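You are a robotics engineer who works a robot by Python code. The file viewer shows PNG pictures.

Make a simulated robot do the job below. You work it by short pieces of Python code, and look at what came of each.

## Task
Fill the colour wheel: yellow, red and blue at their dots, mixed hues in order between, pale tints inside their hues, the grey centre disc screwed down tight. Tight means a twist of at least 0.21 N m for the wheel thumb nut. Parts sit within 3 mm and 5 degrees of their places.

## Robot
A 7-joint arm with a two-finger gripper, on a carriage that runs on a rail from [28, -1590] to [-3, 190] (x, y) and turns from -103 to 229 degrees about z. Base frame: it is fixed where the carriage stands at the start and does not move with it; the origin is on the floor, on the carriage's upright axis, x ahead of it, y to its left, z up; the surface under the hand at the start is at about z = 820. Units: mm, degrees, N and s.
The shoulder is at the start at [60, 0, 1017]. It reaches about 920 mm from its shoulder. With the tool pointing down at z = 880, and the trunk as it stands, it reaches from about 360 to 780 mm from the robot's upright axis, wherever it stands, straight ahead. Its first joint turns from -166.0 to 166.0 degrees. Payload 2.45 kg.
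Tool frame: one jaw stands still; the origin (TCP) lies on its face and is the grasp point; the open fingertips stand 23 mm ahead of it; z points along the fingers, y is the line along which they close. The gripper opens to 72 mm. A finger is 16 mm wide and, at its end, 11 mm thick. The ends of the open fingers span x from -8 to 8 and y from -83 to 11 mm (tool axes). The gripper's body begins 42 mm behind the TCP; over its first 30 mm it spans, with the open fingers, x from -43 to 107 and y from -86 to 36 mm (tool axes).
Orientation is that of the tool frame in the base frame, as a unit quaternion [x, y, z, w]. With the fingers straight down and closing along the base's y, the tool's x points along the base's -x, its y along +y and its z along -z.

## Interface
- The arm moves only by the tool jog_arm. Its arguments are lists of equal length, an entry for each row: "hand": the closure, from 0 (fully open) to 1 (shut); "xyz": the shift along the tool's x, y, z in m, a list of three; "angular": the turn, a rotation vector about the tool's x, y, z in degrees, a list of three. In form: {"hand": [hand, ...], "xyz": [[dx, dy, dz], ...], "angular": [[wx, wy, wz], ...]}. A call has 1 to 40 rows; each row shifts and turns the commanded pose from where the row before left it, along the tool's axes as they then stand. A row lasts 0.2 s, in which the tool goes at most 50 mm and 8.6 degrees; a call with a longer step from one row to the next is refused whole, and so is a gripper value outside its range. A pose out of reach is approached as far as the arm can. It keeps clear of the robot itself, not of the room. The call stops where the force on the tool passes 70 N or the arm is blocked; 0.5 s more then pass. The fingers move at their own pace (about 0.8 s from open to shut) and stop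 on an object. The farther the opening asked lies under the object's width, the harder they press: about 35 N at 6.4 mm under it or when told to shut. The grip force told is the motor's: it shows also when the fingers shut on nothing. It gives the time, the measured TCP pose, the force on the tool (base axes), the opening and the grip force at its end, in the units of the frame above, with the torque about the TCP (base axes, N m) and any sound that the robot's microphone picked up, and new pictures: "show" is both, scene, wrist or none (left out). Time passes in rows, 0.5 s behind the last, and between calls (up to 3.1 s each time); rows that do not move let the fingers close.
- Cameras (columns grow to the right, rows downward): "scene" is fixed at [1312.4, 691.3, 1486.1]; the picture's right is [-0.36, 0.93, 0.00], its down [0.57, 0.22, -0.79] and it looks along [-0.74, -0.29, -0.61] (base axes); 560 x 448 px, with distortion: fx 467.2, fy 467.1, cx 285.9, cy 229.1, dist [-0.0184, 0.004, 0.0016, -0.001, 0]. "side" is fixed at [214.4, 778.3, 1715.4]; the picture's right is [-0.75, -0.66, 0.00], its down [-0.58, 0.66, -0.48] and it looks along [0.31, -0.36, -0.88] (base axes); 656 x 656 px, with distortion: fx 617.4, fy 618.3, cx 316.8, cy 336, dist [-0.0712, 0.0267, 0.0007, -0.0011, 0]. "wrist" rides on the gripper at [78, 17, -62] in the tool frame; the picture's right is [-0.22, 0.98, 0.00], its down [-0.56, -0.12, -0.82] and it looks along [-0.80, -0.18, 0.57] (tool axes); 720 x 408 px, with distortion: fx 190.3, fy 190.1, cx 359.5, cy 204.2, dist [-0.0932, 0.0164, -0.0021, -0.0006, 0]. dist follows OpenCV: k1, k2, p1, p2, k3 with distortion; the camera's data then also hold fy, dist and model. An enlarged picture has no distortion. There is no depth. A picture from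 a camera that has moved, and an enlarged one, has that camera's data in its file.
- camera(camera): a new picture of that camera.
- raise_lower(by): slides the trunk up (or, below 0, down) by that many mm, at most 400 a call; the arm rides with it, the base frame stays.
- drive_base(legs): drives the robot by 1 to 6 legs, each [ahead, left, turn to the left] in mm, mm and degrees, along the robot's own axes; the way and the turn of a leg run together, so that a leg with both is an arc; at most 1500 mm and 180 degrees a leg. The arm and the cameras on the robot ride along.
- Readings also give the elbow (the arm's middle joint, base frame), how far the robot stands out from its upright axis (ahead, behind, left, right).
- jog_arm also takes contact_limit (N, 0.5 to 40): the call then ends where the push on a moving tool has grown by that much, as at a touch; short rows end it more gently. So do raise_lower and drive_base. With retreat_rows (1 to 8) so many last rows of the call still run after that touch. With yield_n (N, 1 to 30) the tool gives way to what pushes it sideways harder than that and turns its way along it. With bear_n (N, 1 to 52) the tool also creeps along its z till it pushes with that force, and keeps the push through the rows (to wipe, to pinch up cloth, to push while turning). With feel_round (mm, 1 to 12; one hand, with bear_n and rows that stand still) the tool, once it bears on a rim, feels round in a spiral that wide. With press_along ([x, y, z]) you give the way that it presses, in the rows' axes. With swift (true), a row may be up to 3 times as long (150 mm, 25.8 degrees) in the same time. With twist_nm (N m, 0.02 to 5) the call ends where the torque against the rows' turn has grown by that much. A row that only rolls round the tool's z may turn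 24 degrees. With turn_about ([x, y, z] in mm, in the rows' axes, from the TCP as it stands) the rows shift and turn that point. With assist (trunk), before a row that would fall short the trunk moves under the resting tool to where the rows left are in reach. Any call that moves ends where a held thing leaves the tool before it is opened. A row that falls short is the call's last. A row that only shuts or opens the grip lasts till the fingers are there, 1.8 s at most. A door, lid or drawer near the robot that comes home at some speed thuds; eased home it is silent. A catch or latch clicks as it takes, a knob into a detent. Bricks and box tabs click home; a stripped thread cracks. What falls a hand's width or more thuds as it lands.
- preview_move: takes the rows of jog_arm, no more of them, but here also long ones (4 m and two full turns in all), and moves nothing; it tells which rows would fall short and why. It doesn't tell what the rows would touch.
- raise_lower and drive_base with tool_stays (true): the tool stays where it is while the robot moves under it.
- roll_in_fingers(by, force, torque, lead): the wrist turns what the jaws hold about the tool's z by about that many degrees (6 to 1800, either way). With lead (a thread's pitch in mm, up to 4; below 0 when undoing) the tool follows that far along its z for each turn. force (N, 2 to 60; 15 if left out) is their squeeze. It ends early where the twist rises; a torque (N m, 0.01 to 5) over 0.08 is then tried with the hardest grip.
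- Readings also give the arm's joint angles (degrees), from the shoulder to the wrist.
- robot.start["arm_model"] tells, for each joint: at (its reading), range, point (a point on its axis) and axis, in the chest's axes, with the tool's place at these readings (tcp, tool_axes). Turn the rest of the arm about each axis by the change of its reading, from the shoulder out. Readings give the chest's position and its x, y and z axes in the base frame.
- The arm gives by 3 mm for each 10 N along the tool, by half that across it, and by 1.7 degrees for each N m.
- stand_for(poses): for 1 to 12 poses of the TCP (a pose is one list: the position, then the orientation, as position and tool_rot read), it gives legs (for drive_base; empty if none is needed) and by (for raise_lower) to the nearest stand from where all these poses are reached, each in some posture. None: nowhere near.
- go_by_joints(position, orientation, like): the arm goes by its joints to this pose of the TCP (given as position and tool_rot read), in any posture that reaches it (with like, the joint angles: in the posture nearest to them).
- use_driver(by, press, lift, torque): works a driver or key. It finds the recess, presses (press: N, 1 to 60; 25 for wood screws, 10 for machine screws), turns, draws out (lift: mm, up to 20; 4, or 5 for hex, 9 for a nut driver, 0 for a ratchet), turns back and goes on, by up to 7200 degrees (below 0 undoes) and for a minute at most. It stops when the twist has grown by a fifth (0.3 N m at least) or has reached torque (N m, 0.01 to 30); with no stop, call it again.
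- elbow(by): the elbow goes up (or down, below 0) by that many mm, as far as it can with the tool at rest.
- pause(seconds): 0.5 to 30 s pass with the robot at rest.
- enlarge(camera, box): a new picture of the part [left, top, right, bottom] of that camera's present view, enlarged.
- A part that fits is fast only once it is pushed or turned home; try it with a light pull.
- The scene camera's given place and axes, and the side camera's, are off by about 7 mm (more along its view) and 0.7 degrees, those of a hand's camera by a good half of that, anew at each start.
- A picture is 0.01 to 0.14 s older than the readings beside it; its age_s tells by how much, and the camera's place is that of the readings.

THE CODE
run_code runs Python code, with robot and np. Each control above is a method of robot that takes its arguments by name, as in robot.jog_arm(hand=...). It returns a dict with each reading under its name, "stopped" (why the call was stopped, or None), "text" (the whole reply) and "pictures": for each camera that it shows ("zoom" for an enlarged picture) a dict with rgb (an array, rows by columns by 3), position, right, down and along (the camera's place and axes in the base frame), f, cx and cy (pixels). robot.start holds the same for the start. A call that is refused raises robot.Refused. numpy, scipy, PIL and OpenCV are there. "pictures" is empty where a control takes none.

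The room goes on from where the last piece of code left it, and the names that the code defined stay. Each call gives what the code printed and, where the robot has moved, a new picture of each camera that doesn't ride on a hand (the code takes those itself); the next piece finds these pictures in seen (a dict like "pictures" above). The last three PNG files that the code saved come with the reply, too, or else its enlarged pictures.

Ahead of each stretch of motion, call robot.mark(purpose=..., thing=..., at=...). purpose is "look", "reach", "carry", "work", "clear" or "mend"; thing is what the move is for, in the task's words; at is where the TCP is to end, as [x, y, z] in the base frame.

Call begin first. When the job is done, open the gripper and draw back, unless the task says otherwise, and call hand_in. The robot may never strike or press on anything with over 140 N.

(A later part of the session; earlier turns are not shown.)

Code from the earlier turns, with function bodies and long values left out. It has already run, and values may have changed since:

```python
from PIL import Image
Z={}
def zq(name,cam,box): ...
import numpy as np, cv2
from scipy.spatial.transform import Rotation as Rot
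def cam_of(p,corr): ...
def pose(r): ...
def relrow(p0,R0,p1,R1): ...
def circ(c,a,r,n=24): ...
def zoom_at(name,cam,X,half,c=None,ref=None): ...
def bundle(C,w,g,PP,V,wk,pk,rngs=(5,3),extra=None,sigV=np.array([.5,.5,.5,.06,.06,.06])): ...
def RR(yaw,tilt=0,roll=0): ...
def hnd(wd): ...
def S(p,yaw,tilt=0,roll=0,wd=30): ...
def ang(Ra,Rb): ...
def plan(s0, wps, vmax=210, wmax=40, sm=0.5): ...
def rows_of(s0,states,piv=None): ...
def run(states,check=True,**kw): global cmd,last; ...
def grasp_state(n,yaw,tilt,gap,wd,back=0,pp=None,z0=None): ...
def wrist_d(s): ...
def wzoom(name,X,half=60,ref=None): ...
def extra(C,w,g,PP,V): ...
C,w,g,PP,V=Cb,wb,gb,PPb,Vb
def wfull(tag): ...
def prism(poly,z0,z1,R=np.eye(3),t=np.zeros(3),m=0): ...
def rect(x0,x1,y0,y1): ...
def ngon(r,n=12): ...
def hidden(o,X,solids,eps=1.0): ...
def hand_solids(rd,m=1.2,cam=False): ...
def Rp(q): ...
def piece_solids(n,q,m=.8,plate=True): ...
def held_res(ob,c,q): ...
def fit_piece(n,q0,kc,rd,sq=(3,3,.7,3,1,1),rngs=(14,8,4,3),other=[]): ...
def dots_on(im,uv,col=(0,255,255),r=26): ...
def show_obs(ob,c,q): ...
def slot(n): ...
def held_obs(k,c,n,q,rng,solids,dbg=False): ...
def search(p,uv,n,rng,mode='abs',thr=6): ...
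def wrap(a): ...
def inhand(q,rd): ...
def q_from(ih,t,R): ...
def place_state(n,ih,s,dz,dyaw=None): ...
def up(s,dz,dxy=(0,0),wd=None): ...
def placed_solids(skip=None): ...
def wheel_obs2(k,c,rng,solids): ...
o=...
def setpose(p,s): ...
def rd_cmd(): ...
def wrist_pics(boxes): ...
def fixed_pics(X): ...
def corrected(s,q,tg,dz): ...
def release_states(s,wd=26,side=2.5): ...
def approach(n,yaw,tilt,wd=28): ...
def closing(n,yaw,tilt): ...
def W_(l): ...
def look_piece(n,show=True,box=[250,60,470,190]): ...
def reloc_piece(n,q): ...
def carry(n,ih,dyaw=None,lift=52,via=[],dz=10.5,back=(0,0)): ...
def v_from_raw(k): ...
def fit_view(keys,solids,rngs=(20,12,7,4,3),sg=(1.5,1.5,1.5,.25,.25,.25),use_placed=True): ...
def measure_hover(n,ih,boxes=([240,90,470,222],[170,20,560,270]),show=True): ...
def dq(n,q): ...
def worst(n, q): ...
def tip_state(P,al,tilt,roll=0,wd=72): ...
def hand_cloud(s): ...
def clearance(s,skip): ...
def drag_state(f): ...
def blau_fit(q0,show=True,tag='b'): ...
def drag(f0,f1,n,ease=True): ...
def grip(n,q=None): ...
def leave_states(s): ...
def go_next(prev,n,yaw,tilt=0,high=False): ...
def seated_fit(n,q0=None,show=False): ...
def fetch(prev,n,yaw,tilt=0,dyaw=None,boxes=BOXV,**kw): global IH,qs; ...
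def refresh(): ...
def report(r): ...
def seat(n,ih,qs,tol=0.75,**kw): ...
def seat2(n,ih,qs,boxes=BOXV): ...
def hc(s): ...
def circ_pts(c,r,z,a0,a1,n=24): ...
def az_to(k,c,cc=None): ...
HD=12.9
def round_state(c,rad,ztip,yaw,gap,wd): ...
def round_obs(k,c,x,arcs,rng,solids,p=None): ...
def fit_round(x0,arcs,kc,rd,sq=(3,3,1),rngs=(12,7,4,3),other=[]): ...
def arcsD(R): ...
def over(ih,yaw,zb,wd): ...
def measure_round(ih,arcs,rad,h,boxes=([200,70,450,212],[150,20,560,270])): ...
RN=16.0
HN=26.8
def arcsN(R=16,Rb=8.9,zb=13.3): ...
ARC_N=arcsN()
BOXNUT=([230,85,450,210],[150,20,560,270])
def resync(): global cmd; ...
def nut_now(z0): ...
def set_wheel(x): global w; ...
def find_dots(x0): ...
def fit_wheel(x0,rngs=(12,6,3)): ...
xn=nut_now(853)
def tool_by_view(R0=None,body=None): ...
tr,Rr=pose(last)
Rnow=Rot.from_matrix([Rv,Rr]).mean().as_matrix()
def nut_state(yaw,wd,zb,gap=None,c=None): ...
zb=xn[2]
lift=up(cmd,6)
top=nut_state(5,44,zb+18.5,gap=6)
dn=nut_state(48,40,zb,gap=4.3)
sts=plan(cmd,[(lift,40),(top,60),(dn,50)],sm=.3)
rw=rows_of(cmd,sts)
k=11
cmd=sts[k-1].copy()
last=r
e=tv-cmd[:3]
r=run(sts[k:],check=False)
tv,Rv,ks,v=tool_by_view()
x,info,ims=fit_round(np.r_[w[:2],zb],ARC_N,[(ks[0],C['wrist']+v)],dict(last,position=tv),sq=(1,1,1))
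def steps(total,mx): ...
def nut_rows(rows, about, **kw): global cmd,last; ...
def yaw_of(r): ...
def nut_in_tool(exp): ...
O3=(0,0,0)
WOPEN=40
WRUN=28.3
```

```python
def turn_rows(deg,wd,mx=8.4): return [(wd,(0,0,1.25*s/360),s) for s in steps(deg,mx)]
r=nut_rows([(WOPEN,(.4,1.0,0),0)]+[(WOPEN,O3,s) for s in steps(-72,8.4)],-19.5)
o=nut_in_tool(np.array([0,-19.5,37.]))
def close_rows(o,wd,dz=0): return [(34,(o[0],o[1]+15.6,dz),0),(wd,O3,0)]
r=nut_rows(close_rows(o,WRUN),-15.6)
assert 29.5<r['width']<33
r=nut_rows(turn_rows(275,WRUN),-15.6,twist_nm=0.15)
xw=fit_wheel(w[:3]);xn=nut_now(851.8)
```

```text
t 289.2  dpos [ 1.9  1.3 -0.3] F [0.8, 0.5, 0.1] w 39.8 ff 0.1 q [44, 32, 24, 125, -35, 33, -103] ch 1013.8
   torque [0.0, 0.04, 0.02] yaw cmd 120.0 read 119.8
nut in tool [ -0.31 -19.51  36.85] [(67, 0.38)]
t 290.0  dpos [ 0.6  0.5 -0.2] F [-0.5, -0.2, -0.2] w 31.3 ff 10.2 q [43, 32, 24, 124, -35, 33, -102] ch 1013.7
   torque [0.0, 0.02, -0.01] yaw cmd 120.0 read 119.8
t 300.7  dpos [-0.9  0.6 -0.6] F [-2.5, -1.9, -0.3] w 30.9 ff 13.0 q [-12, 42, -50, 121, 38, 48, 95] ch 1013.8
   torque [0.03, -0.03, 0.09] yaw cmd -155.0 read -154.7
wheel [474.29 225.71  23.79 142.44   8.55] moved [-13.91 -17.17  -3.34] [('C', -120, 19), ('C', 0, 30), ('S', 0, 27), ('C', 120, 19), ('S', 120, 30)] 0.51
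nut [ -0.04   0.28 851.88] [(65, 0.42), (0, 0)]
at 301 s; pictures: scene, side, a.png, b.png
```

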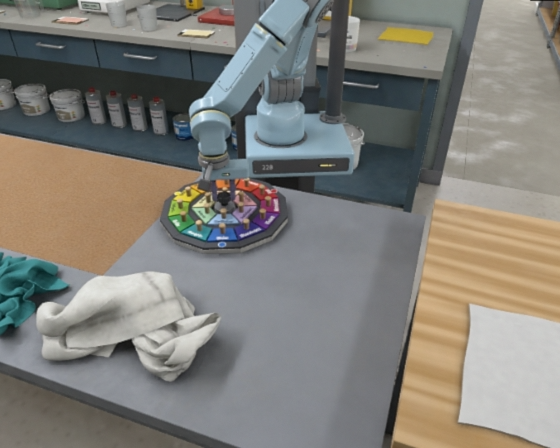

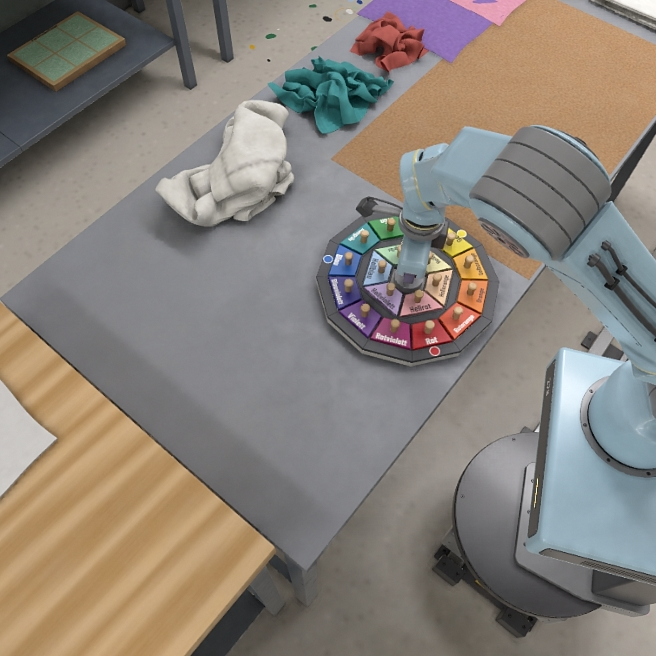

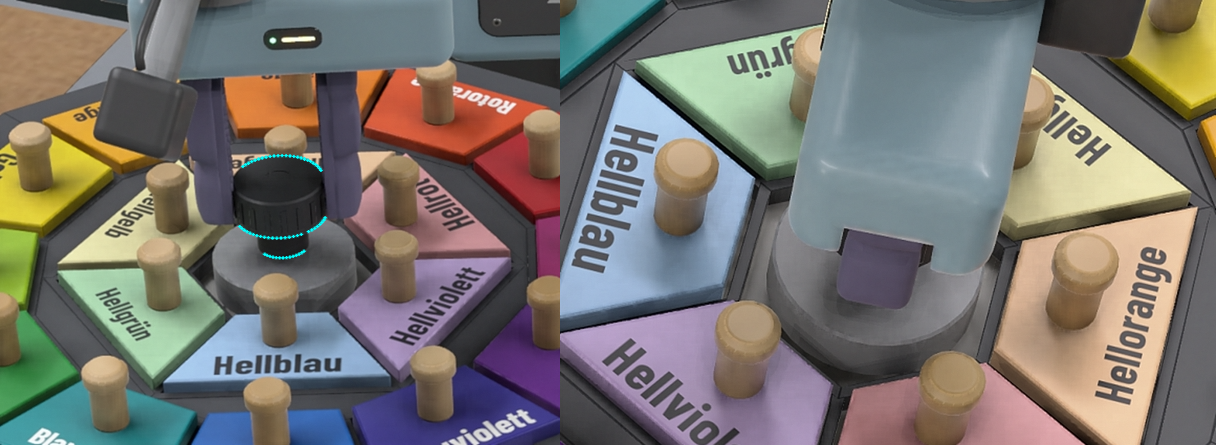

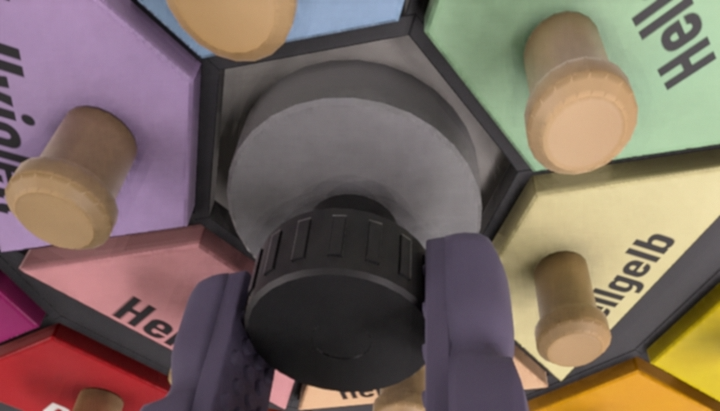

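```python
def wind_back(deg):
    r=nut_rows([(WOPEN,O3,0),(WOPEN,(0,3.9,0),0)]+[(WOPEN,O3,s) for s in steps(-deg,8.4)],-19.5)
    assert not r['stopped'];return nut_in_tool(np.array([0,-19.5,37.]))
def stroke(deg=275):
    global xn
    o=wind_back(120-cmd[3]);assert abs(o[0])<3 and abs(o[1]+19.5)<3
    r=nut_rows(close_rows(o,WRUN),-15.6);assert 29.5<r['width']<33
    r=nut_rows(turn_rows(deg,WRUN),-15.6,twist_nm=0.15)
    fit_wheel(w[:3]);xn=nut_now(xn[2]-deg/288);return r
r=stroke()
if not r['stopped']: r=stroke()
```

```text
t 308.6  dpos [ 0.  -0.3 -0.9] F [-0.1, 0.4, 0.2] w 39.5 ff 0.0 q [44, 32, 24, 125, -35, 33, -102] ch 1013.8
   torque [-0.03, -0.02, 0.03] yaw cmd 120.0 read 120.3
nut in tool [ -0.92 -18.92  36.39] [(63, 0.45)]
t 309.4  dpos [2.2 0.2 1. ] F [2.5, 1.2, 1.1] w 30.4 ff 9.0 q [43, 32, 24, 124, -35, 34, -102] ch 1013.7
   torque [0.04, -0.02, -0.01] yaw cmd 120.0 read 120.2
t 317.7  dpos [1.8 1.4 0.8] F [4.1, 0.3, 0.4] w 29.4 ff 6.0 q [-12, 42, -50, 121, 38, 48, 95] ch 1013.8
   torque [0.06, -0.07, -0.03] yaw cmd -155.0 read -154.8
wheel [474.27 225.72  23.78 142.45   8.55] moved [-13.93 -17.16  -3.34] [('C', -120, 19), ('C', 0, 30), ('S', 0, 27), ('C', 120, 19), ('S', 120, 30)] 0.51
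nut [ -0.02   0.25 850.89] [(61, 0.6), (0, 0)]
t 326.0  dpos [1.7 0.8 1.2] F [0.6, 0.6, 0.2] w 40.5 ff 0.1 q [43, 32, 24, 125, -36, 33, -101] ch 1013.8
   torque [-0.02, -0.02, 0.02] yaw cmd 120.0 read 120.2
nut in tool [  0.48 -19.67  38.75] [(70, 0.41)]
t 326.7  dpos [1.5 1.6 1.3] F [2.8, 2.3, -0.2] w 30.0 ff 10.4 q [43, 32, 24, 125, -36, 33, -102] ch 1013.8
   torque [-0.01, 0.04, -0.06] yaw cmd 120.0 read 120.3
t 328.2 stopped in row 5: the held thing left the tool; the commanded pose is now the measured one dpos [-20.1  14.8   2.4] F [2.3, -1.2, -1.0] w 30.6 ff 7.2 q [37, 31, 18, 125, -28, 32, -79] ch 1013.8
   torque [0.0, -0.05, -0.05] yaw cmd -155.0 read 91.6
wheel [474.26 225.71  23.79 142.45   8.55] moved [-13.94 -17.17  -3.34] [('C', -120, 19), ('C', 0, 30), ('S', 0, 27), ('C', 120, 19), ('S', 120, 30)] 0.52
nut [ -0.16   0.28 850.64] [(29, 0.38), (35, 0.11)]
at 328 s; pictures: scene, side, a.png, b.png
```

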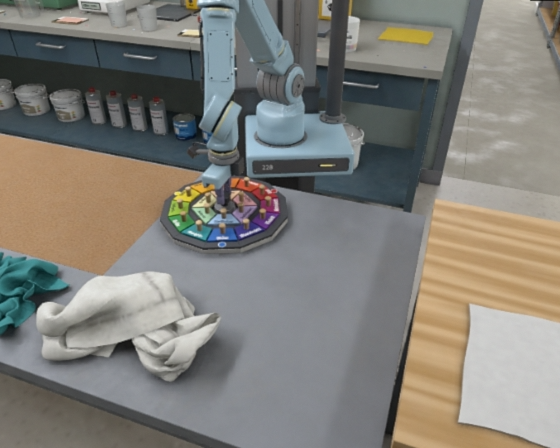

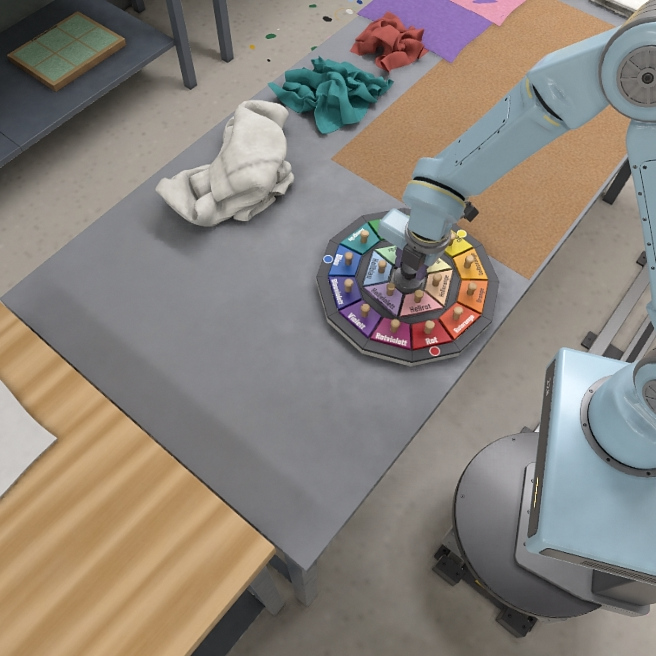

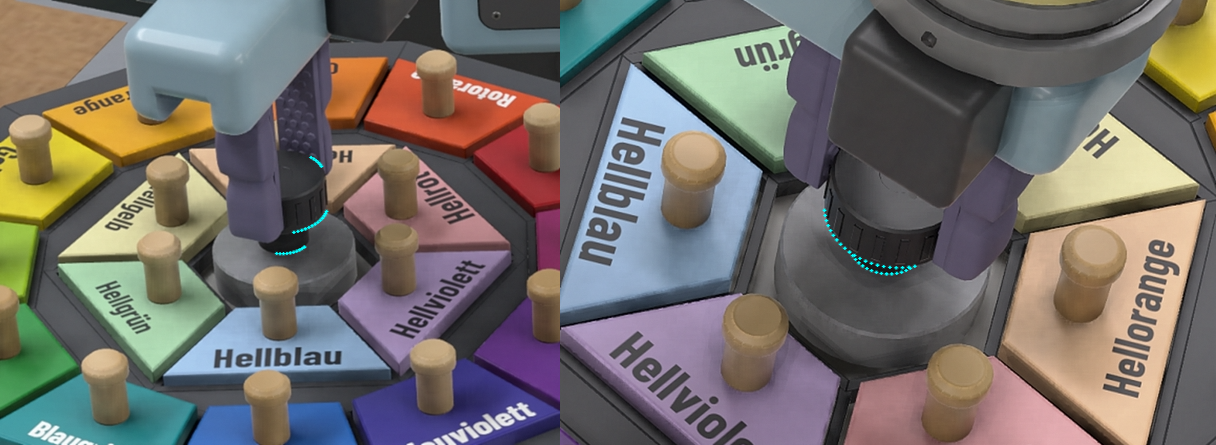

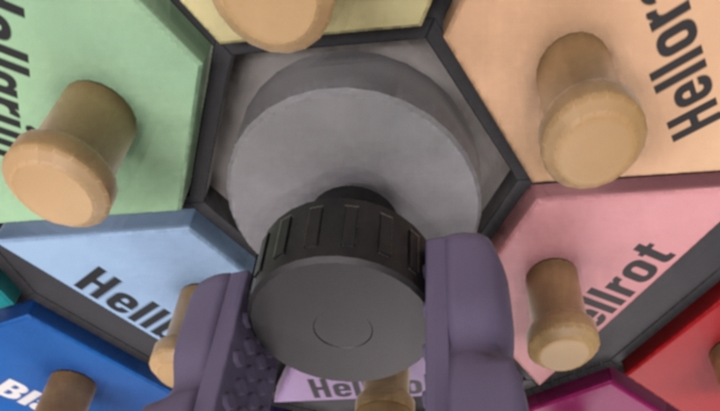

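```python
resync();WRUN=25.2;cmd[6]=WRUN
o=nut_in_tool(np.array([0,-15.6,38.5]))
r=nut_rows([(WRUN,O3,0)]+turn_rows(cmd[3]+155,WRUN),-15.5,twist_nm=0.15)
fit_wheel(w[:3]);xn=nut_now(xn[2]-.85)
```

```text
nut in tool [  0.04 -15.14  38.34] [(53, 0.25)]
t 338.5  dpos [-0.9 -1.   0.4] F [-5.5, -1.9, -0.4] w 29.0 ff 19.3 q [-12, 42, -50, 120, 38, 49, 96] ch 1013.8
   torque [0.01, 0.01, 0.09] yaw cmd -155.0 read -154.9
wheel [474.25 225.75  23.78 142.45   8.55] moved [-13.95 -17.13  -3.34] [('C', -120, 19), ('C', 0, 30), ('S', 0, 27), ('C', 120, 19), ('S', 120, 30)] 0.51
nut [ -0.03   0.25 849.95] [(63, 0.46), (0, 0)]
at 339 s; pictures: scene, side, a.png, b.png
```

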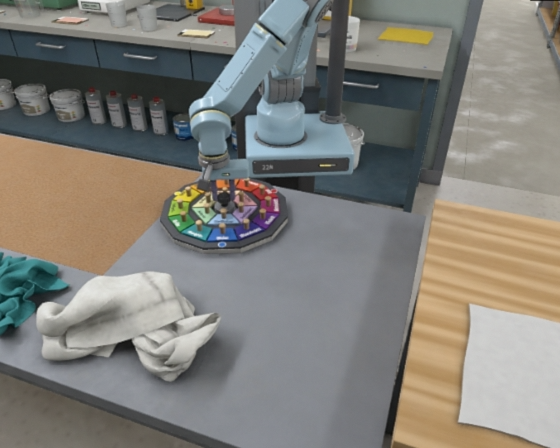

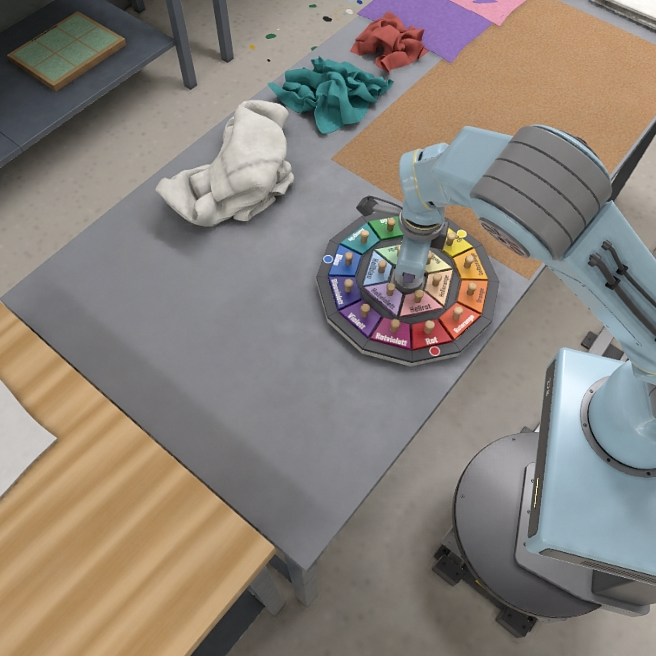

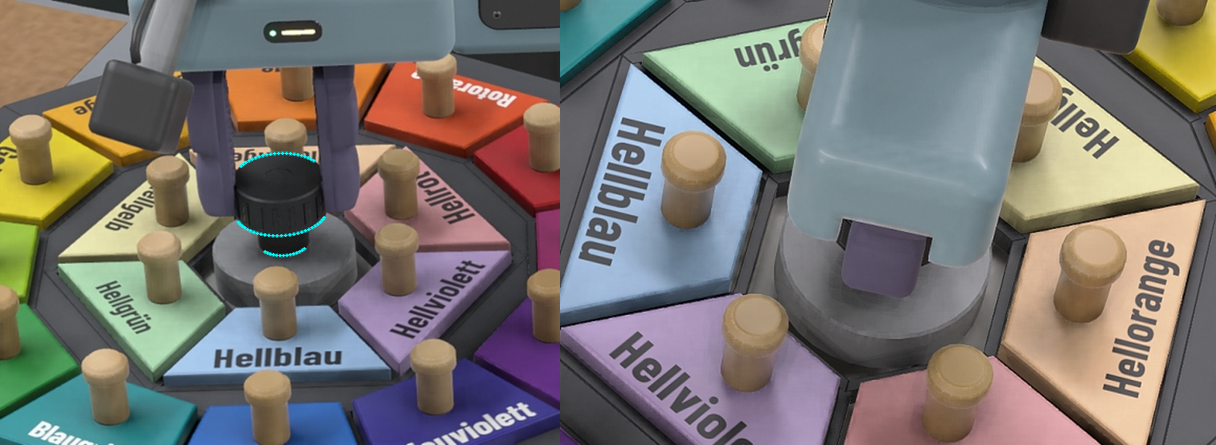

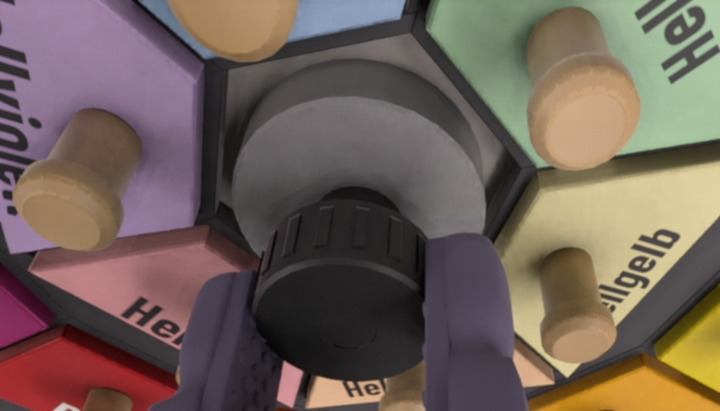

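```python
robot.mark(purpose='work',thing='wheel thumb nut',at=[float(x) for x in cmd[:3]])
o=wind_back(120-cmd[3]);assert abs(o[0])<3 and abs(o[1]+19.5)<3
r=nut_rows(close_rows(o,WRUN),-15.6);assert 28<r['width']<33
r=nut_rows(turn_rows(275,WRUN),-15.6,twist_nm=0.15)
print(fit_wheel(w[:3]));xn=nut_now(xn[2]-275/288)
```

```text
t 346.7  dpos [-1.  0.  1.] F [0.5, 0.1, 0.7] w 40.2 ff 0.0 q [44, 32, 25, 125, -36, 33, -102] ch 1013.8
   torque [-0.02, -0.02, -0.03] yaw cmd 120.0 read 120.0
nut in tool [  0.27 -19.28  39.06] [(68, 0.35)]
t 347.6  dpos [-0.5  0.2  1. ] F [2.4, 0.5, -0.2] w 29.1 ff 20.7 q [43, 32, 25, 124, -36, 34, -102] ch 1013.8
   torque [-0.03, 0.01, -0.02] yaw cmd 120.0 read 120.2
t 358.0  dpos [-1.8  0.4  0.3] F [-2.0, -0.9, -1.5] w 28.9 ff 20.0 q [-12, 42, -50, 121, 38, 48, 96] ch 1013.8
   torque [-0.03, -0.03, 0.11] yaw cmd -155.0 read -154.9
wheel [474.23 225.77  23.78 142.45   8.55] moved [-13.97 -17.1   -3.34] [('C', -120, 19), ('C', 0, 30), ('S', 0, 27), ('C', 120, 19), ('S', 120, 30)] 0.51
[474.23181896 225.77392856  23.78039727]
nut [ -0.04   0.25 848.99] [(62, 0.33), (0, 0)]
at 358 s; pictures: scene, side, a.png, b.png
```

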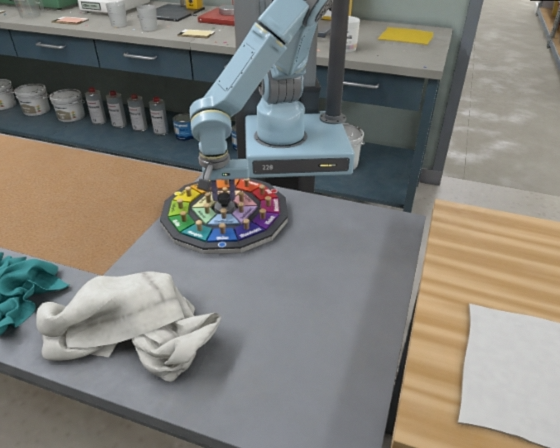

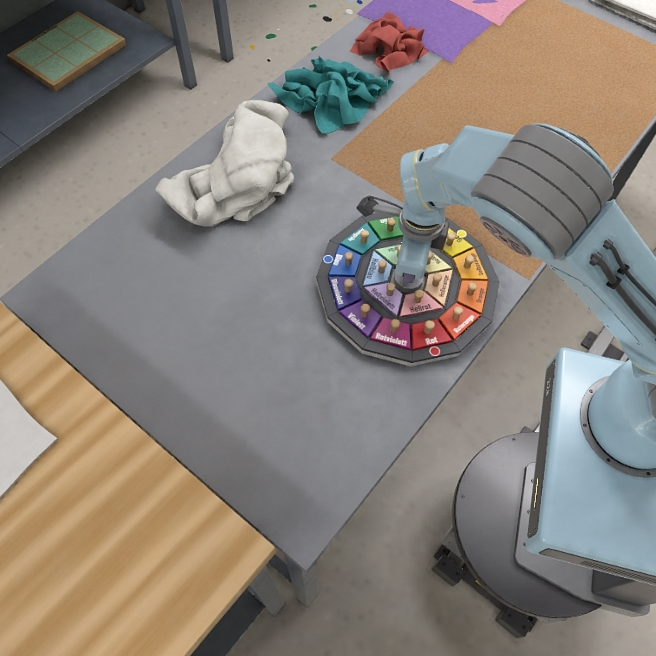

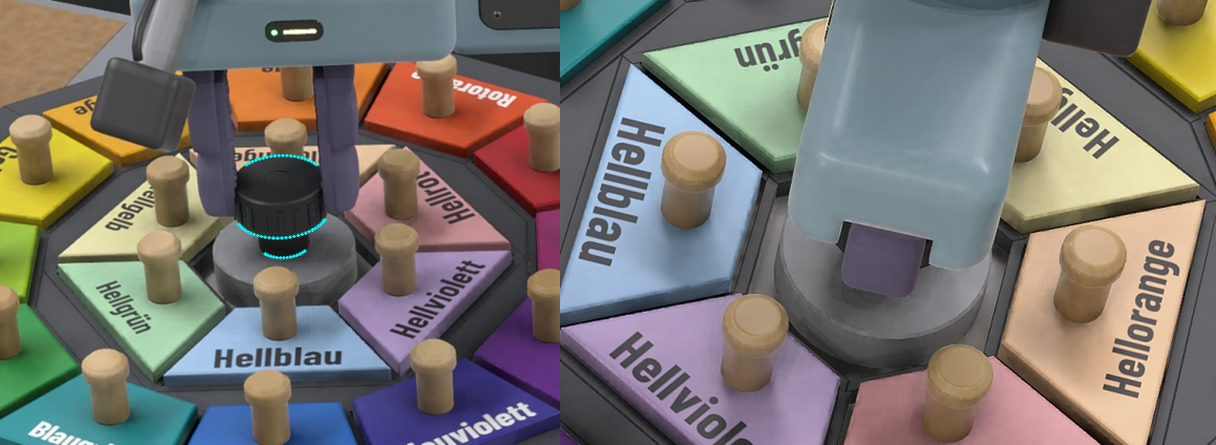

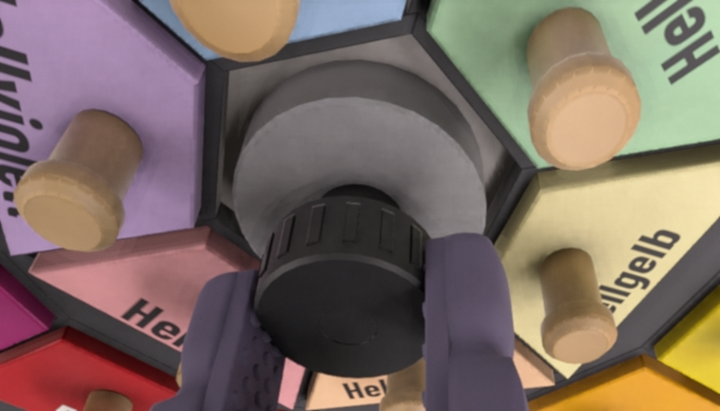

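```python
def nut_torque(r):
    p,R=pose(r);d=(np.r_[w[:2]]-p[:2])/1000;F=r['contact_force']
    return r['torque'][2]-(d[0]*F[1]-d[1]*F[0])
print('torque about nut now',nut_torque(last))
AB=-14.9
robot.mark(purpose='work',thing='wheel thumb nut',at=[float(x) for x in cmd[:3]])
o=wind_back(120-cmd[3]);assert abs(o[0])<3 and abs(o[1]+19.5)<3
print('open',nut_torque(last))
r=nut_rows([(34,(o[0],o[1]-AB,0),0),(WRUN,O3,0)],AB);assert 28<r['width']<33
print('closed',nut_torque(r))
ss=[3,6,6,6,6,6,6,6,6,5,5,5,4,4]+[3.5]*26
r=nut_rows([(WRUN,(0,0,1.25*s/360),s) for s in ss],AB,twist_nm=0.12)
print('turned',nut_torque(r));print(r['text'])
print(fit_wheel(w[:3]));xn=nut_now(xn[2]-(120-yaw_of(r))/288)
```

```text
torque about nut now 0.08098077994541227
t 365.9  dpos [-1.   0.4  3.4] F [0.2, -0.1, 0.0] w 39.8 ff 0.1 q [44, 32, 25, 125, -36, 33, -101] ch 1013.8
   torque [-0.01, -0.02, -0.02] yaw cmd 120.0 read 120.3
nut in tool [  3.08 -17.76  35.9 ] [(44, 0.86)]
Traceback (most recent call last):
  File "code82", line 7, in <module>
    o=wind_back(120-cmd[3]);assert abs(o[0])<3 and abs(o[1]+19.5)<3
                                   ^^^^^^^^^^^^^^^^^^^^^^^^^^^^^^^^
AssertionError
at 366 s; pictures: scene, side, b.png
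```

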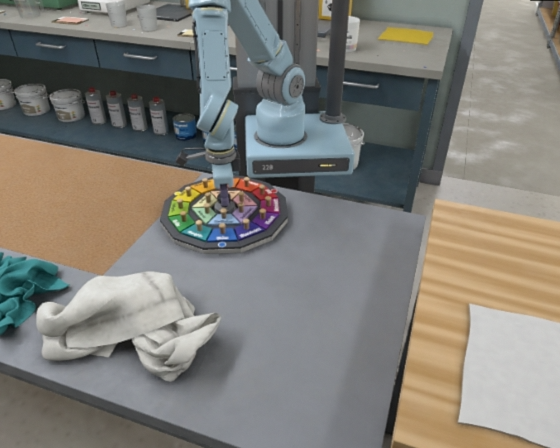

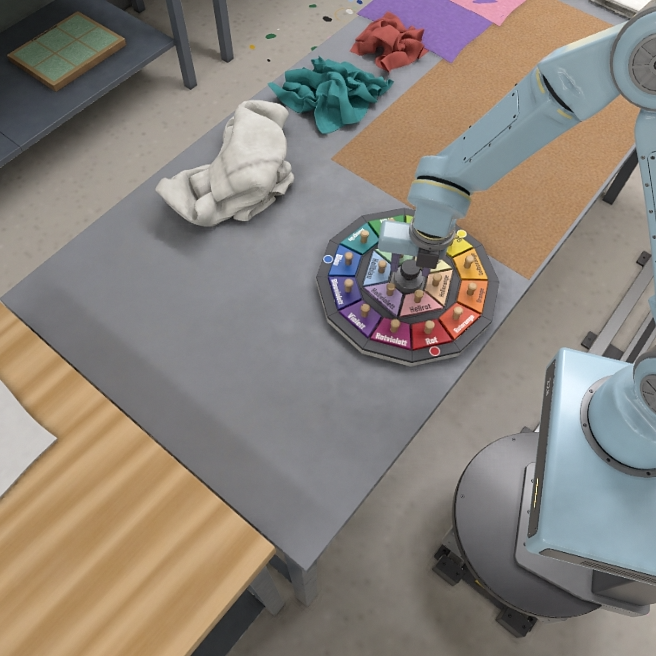

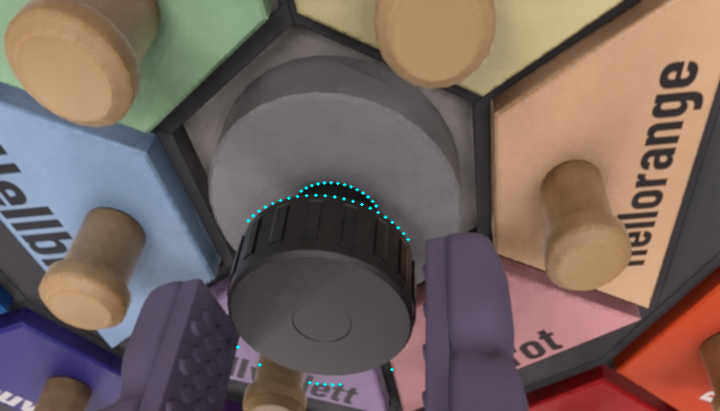

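```python
print(last['text']);print(cmd)
p,R=pose(last)
print('expected from reading',R.T@(np.r_[w[:2],849.0]-p))
o=nut_in_tool(np.array([0.3,-19.3,41.5]))
print(fit_wheel(w[:3]));
x,info,ims=fit_round(np.r_[w[:2],849.],ARC_N,fixed_pics(np.r_[w[:2],857]),last,sq=(.5,.5,3),rngs=(8,4,3),other=placed_solids());print('nut',(x-np.r_[w[:2],0]).round(2),info)
Image.fromarray(np.hstack([ims[0],ims[1][105:550]])).save('a.png')
```

```text
time_s: 365.9
position: [456.5, 217.9, 891.6]
tool_rot: [0.867, -0.498, -0.001, 0.002]
contact_force: [0.2, -0.1, 0.0]
torque: [-0.01, -0.02, -0.02]
width: 39.8
finger_force: 0.1
joint angles: [43.7, 31.6, 24.8, 125.1, -36.0, 33.2, -101.4]
elbow: [286.4, 150.3, 1342.7]
joints allow a turn about the tool's z of: [360.0, -90.0]
trunk travel left (down, up): [-496.0, 94.0]
robot x, y, heading: [-2.0, 184.9, 24.9]
stands out: [510.0, 917.0, 244.0, 1866.0]
chest position: [-3.6, 188.1, 1013.8]
chest axes: [[0.9068, 0.4215, 0.0], [-0.4215, 0.9068, -0.0001], [0.0, 0.0001, 1.0]]
[457.51247764 217.53604339 888.18881719 120.           0.
   0.          40.        ]
expected from reading [  2.12153356 -19.47392578  42.51401492]
nut in tool [  0.19 -19.16  40.32] [(70, 0.27)]
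wheel [474.23 225.77  23.78 142.45   8.55] moved [-13.97 -17.1   -3.34] [('C', -120, 19), ('C', 0, 30), ('S', 0, 27), ('C', 120, 19), ('S', 120, 30)] 0.51
[474.23192167 225.77391458  23.78010988]
nut [ -0.03   0.32 848.98] [(36, 0.19), (61, 0.42)]
at 366 s; pictures: b.png, a.png
```

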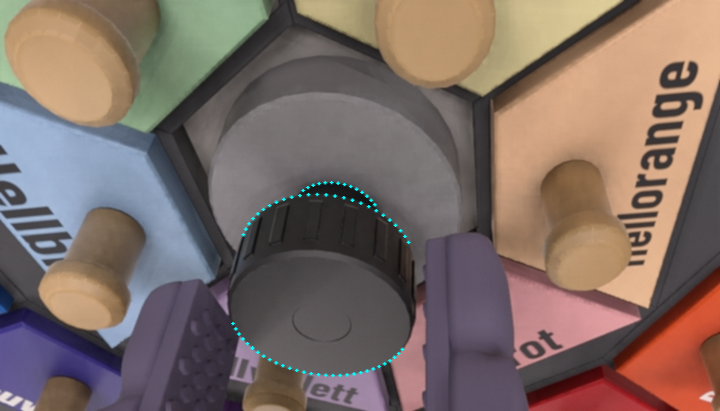

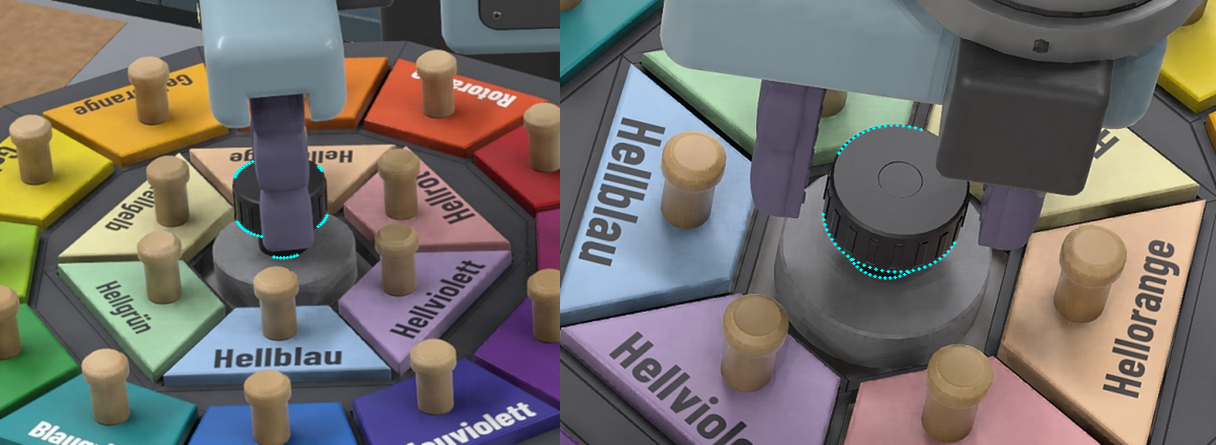

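```python
cmd[2]=891.0
r=nut_rows([(34,(o[0],o[1]-AB,3.0),0),(WRUN,O3,0)],AB);assert 28<r['width']<33
print('closed',nut_torque(r))
ss=[3,6,6,6,6,6,6,6,6,5,5,5,4,4]+[3.5]*26
r=nut_rows([(WRUN,(0,0,1.25*s/360),s) for s in ss],AB,twist_nm=0.12)
print('turned',nut_torque(r));print(r['text'])
print(fit_wheel(w[:3]));xn=nut_now(xn[2]-(120-yaw_of(r))/288)
```

```text
t 367.5  dpos [-1.  -0.1 -1.6] F [3.8, 1.3, -0.1] w 29.6 ff 20.0 q [43, 32, 24, 124, -36, 33, -101] ch 1013.8
   torque [0.0, 0.02, -0.02] yaw cmd 120.0 read 120.3
closed -0.013890622748965867
t 369.4 stopped in row 6: the torque grew by the amount asked; the commanded pose is now the measured one dpos [-25.9 -11.2  -0.3] F [0.8, 0.0, -0.3] w 28.8 ff 18.0 q [37, 31, 18, 125, -28, 31, -78] ch 1013.8
   torque [-0.02, 0.01, -0.1] yaw cmd -45.0 read 91.8
turned -0.10042086833329966
time_s: 369.4
position: [458.8, 226.3, 887.1]
tool_rot: [0.718, -0.696, -0.001, 0.002]
contact_force: [0.8, 0.0, -0.3]
torque: [-0.02, 0.01, -0.1]
width: 28.8
finger_force: 18.0
joint angles: [36.9, 31.1, 17.6, 124.7, -28.1, 31.2, -78.3]
elbow: [290.2, 172.8, 1339.1]
joints allow a turn about the tool's z of: [360.0, -120.0]
trunk travel left (down, up): [-496.0, 94.0]
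robot x, y, heading: [-1.9, 184.9, 24.9]
stands out: [517.0, 917.0, 244.0, 1866.0]
chest position: [-3.6, 188.0, 1013.8]
chest axes: [[0.9069, 0.4214, -0.0001], [-0.4214, 0.9069, 0.0], [0.0001, 0.0, 1.0]]
stopped in row 6: the torque grew by the amount asked; the commanded pose is now the measured one
wheel [474.23 225.77  23.78 142.45   8.55] moved [-13.97 -17.1   -3.34] [('C', -120, 19), ('C', 0, 30), ('S', 0, 27), ('C', 120, 19), ('S', 120, 30)] 0.51
[474.2301709  225.77447625  23.78001256]
nut [ -0.14   0.32 848.82] [(30, 0.27), (36, 0.13)]
at 369 s; pictures: scene, side, a.png, b.png
```

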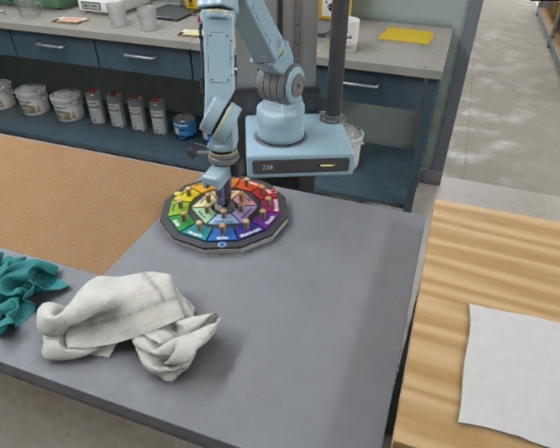

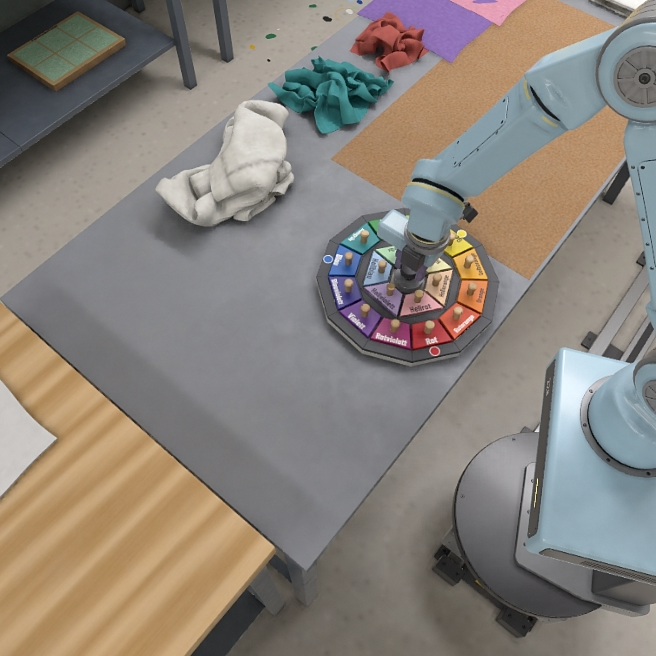

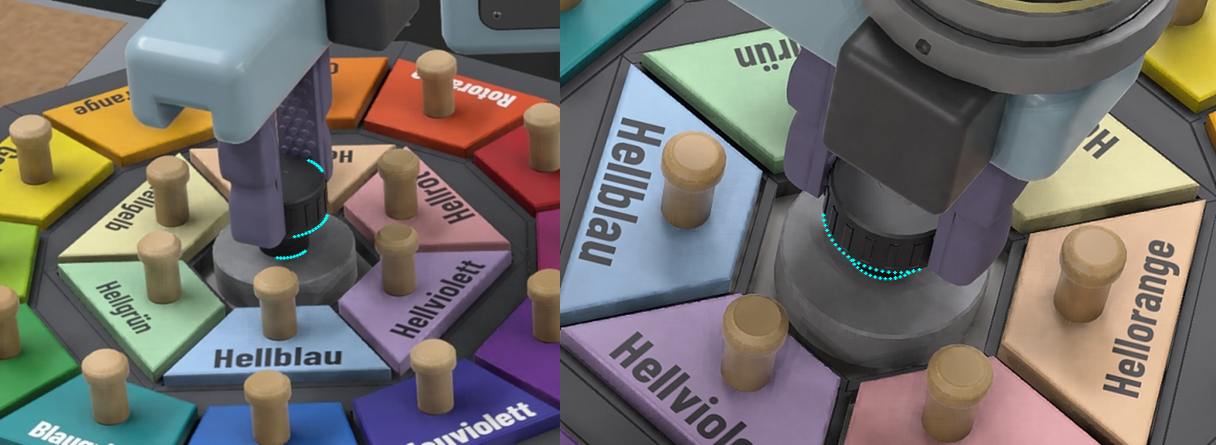

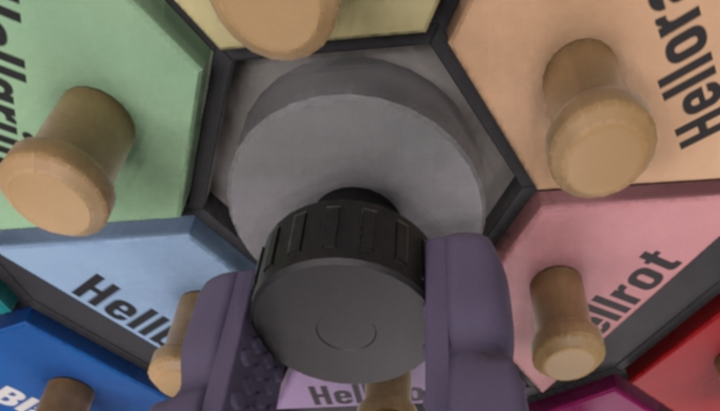

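```python
resync();cmd[6]=WRUN
WT=22.0
robot.mark(purpose='work',thing='wheel thumb nut',at=[float(x) for x in cmd[:3]])
r=nut_rows([(WT,(0,-0.25,0),0.5),(WT,(0,-0.25,0),1.0)]+[(WT,(0,0,1.25*1.2/360),1.2)]*10,-13.9,twist_nm=0.42)
print('turned',nut_torque(r));print(r['text'])
print(fit_wheel(w[:3]))
ks=wrist_pics([BOXNUT[0]]);Image.fromarray(Z[ks[0]]['rgb']).save('b.png')
```

```text
t 373.1  dpos [-0.3  1.6 -1. ] F [-2.0, 0.5, 0.6] w 28.8 ff 33.8 q [34, 31, 15, 125, -24, 31, -69] ch 1013.8
   torque [-0.1, -0.3, 0.29] yaw cmd 78.3 read 79.3
turned 0.29338596205374307
time_s: 373.1
position: [459.3, 231.2, 886.1]
tool_rot: [-0.638, 0.77, 0.003, 0.0]
contact_force: [-2.0, 0.5, 0.6]
torque: [-0.1, -0.3, 0.29]
width: 28.8
finger_force: 33.8
joint angles: [34.2, 30.8, 14.7, 124.6, -24.3, 30.7, -68.8]
elbow: [288.8, 182.9, 1344.4]
joints allow a turn about the tool's z of: [360.0, -140.0]
trunk travel left (down, up): [-496.0, 94.0]
robot x, y, heading: [-1.9, 184.9, 24.9]
stands out: [515.0, 917.0, 244.0, 1866.0]
chest position: [-3.6, 188.0, 1013.8]
chest axes: [[0.9069, 0.4214, 0.0], [-0.4214, 0.9069, -0.0001], [0.0, 0.0001, 1.0]]
wheel [474.23 225.76  23.77 142.45   8.55] moved [-13.97 -17.11  -3.35] [('C', -120, 19), ('C', 0, 30), ('S', 0, 27), ('C', 120, 19), ('S', 120, 30)] 0.51
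[474.22502278 225.76496671  23.77407568]
at 373 s; pictures: scene, side, b.png
```

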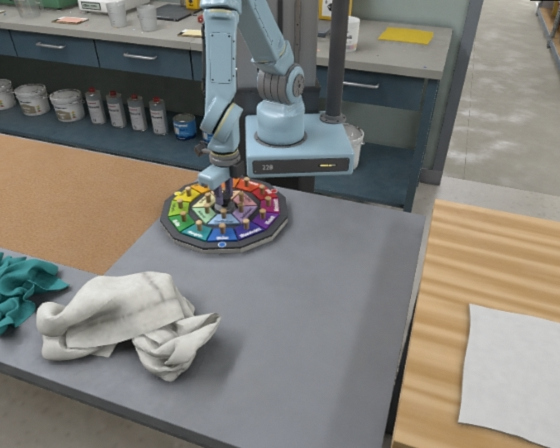

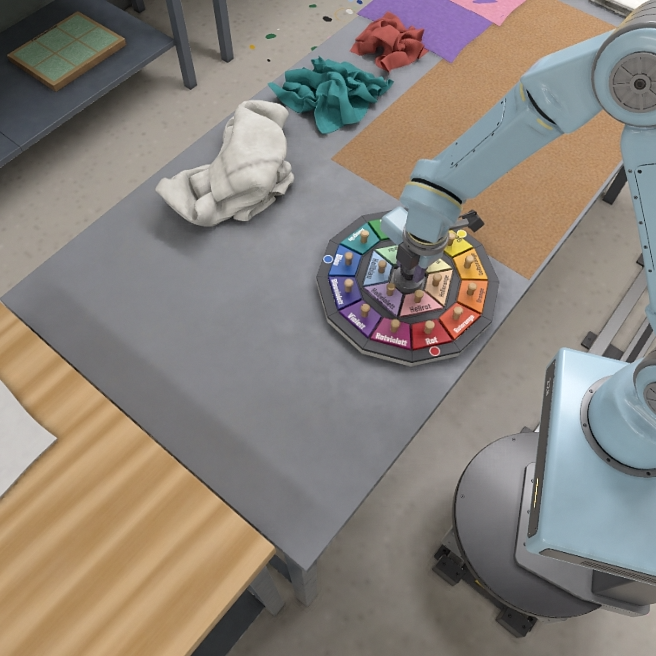

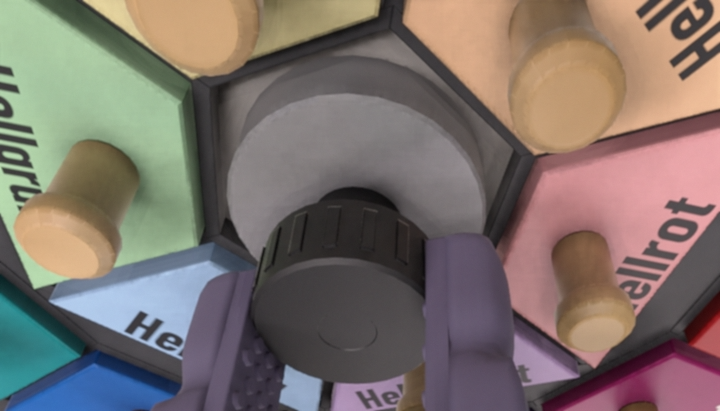

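```python
r=nut_rows([(WT,O3,0.6),(WT,O3,0.8),(WT,O3,0.6),(WT,O3,0),(WT,O3,0)],-14.2,twist_nm=0.12)
print('turned',nut_torque(r));print(r['text'])
print(fit_wheel(w[:3]))
ks=wrist_pics([BOXNUT[0]]);Image.fromarray(Z[ks[0]]['rgb']).save('b.png')
```

```text
t 374.2  dpos [-0.3  1.6 -1. ] F [3.6, 0.8, -0.3] w 28.8 ff 33.4 q [34, 31, 14, 125, -24, 30, -67] ch 1013.8
    ['mean force: [0.24, 0.43, 1.04]']
   torque [0.17, 0.22, 0.1] yaw cmd 76.3 read 76.9
turned 0.06677386194098378
time_s: 374.2
position: [459.4, 231.7, 886.1]
tool_rot: [-0.622, 0.783, 0.002, 0.001]
contact_force: [3.6, 0.8, -0.3]
mean force: [0.24, 0.43, 1.04]
torque: [0.17, 0.22, 0.1]
width: 28.8
finger_force: 33.4
joint angles: [33.6, 30.8, 14.1, 124.6, -23.6, 30.4, -67.0]
elbow: [288.1, 184.6, 1341.0]
joints allow a turn about the tool's z of: [360.0, -140.0]
trunk travel left (down, up): [-496.0, 94.0]
robot x, y, heading: [-1.9, 184.9, 24.9]
stands out: [514.0, 917.0, 244.0, 1866.0]
chest position: [-3.6, 188.0, 1013.8]
chest axes: [[0.9068, 0.4215, 0.0], [-0.4215, 0.9068, 0.0], [0.0, 0.0, 1.0]]
wheel [474.21 225.75  23.77 142.45   8.55] moved [-13.99 -17.12  -3.36] [('C', -120, 19), ('C', 0, 30), ('S', 0, 27), ('C', 120, 19), ('S', 120, 30)] 0.51
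[474.21213028 225.75426755  23.76602168]
at 374 s; pictures: scene, side, b.png
```

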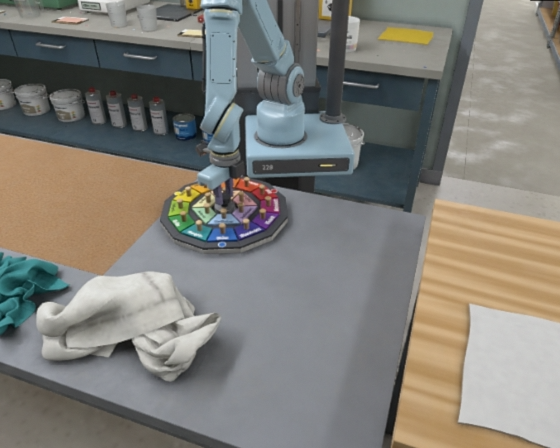

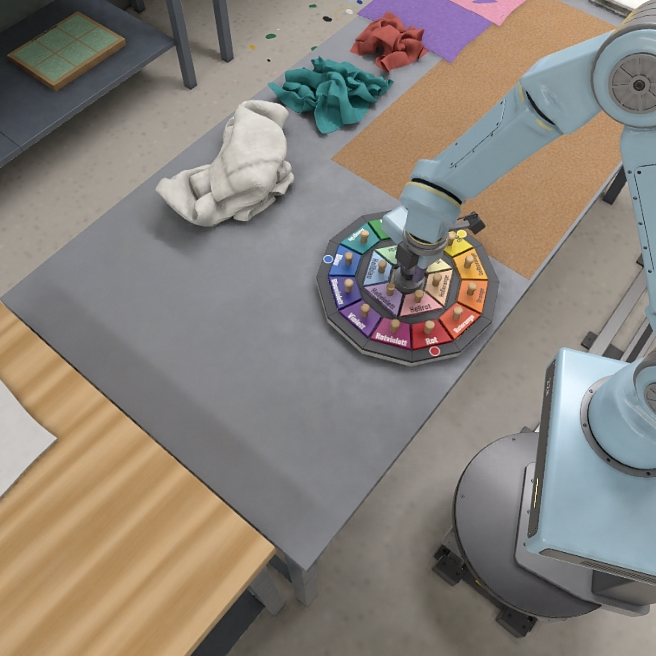

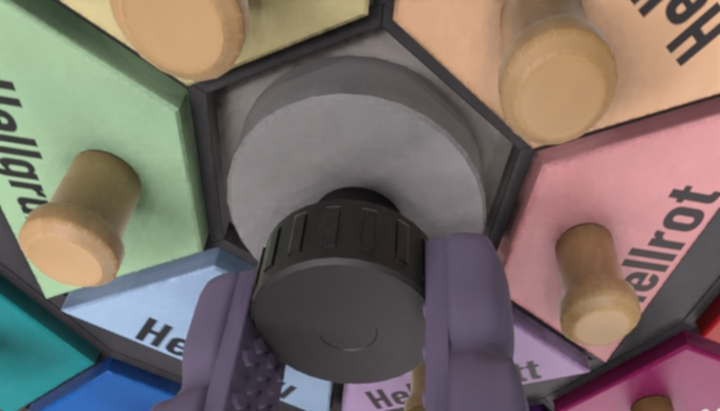

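```python
def sample(n=8):
    global last
    T=[]
    for i in range(n):
        r=robot.pause(seconds=0.5);last=r
        T.append(list(r['torque'])+list(r['contact_force'])+[nut_torque(r),yaw_of(r),r['width'],r['finger_force']])
    T=np.array(T);print(T.round(2));print('mean',T.mean(0).round(3),'sd',T.std(0).round(3));return T
T=sample(6);print(last['text'])
```

```text
[[-0.13 -0.2   0.27 -2.4   0.3   2.5   0.28 76.84 28.8  33.8 ]
 [ 0.11  0.05 -0.07  2.1   0.8   1.4  -0.09 76.76 28.8  33.4 ]
 [-0.1   0.06  0.24 -2.3   1.4   2.2   0.23 76.76 28.8  33.6 ]
 [ 0.16  0.16 -0.14  2.4   1.5   0.2  -0.17 76.76 28.8  34.2 ]
 [-0.14 -0.01  0.22 -4.1   0.8   3.1   0.23 76.44 28.8  33.5 ]
 [ 0.08  0.08 -0.19  1.4   1.7   0.1  -0.22 76.44 28.8  33.9 ]]
mean [-0.003  0.023  0.055 -0.483  1.083  1.583  0.043 76.669 28.8   33.733] sd [0.123 0.112 0.192 2.536 0.488 1.131 0.21  0.162 0.    0.269]
time_s: 377.3
position: [460.7, 231.4, 886.6]
tool_rot: [-0.619, 0.786, 0.001, 0.001]
contact_force: [1.4, 1.7, 0.1]
mean force: [-0.38, 0.97, 1.24]
torque: [0.08, 0.08, -0.19]
width: 28.8
finger_force: 33.9
joint angles: [33.6, 30.8, 14.0, 124.7, -23.5, 30.4, -66.8]
elbow: [290.3, 185.5, 1342.3]
trunk travel left (down, up): [-496.0, 94.0]
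robot x, y, heading: [-1.9, 184.9, 24.9]
stands out: [513.0, 917.0, 244.0, 1866.0]
chest position: [-3.7, 188.0, 1013.8]
chest axes: [[0.9068, 0.4215, 0.0], [-0.4215, 0.9068, -0.0001], [0.0, 0.0001, 1.0]]
at 377 s; pictures: scene, side
```

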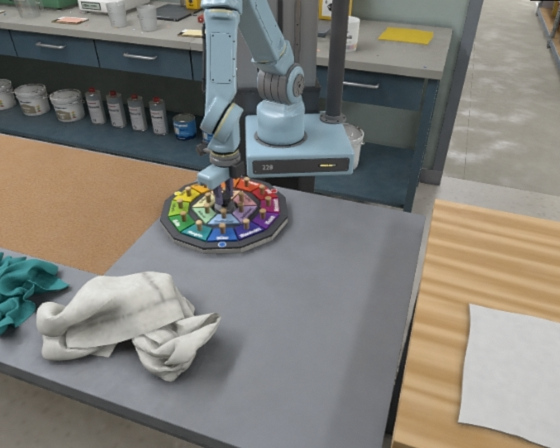

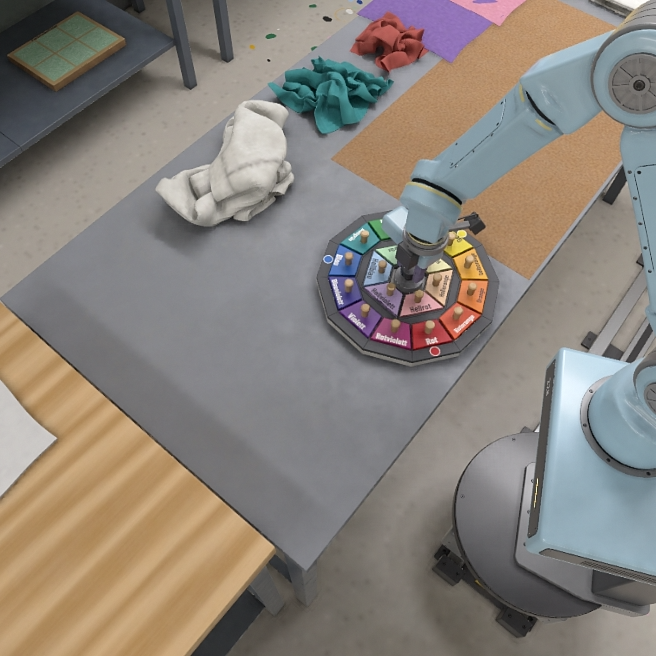

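```python
print(fit_wheel(w[:3]));xn=nut_now(848.8)
print(nut_in_tool(np.array([0,-14.2,37.])))
zq('gap','scene',[205,180,245,220]) if False else None
```

```text
wheel [473.98 225.72  23.82 142.45   8.55] moved [-14.22 -17.15  -3.31] [('C', -120, 19), ('C', 0, 30), ('S', 0, 27), ('C', 120, 20), ('S', 120, 30)] 0.53
[473.97927178 225.72421996  23.81635224]
nut [ -0.09   0.27 848.78] [(33, 0.34), (27, 0.11)]
nut in tool [  0.12 -14.26  37.59] [(53, 0.29)]
[  0.12107692 -14.25765013  37.58700229]
at 377 s; pictures: a.png, b.png
```

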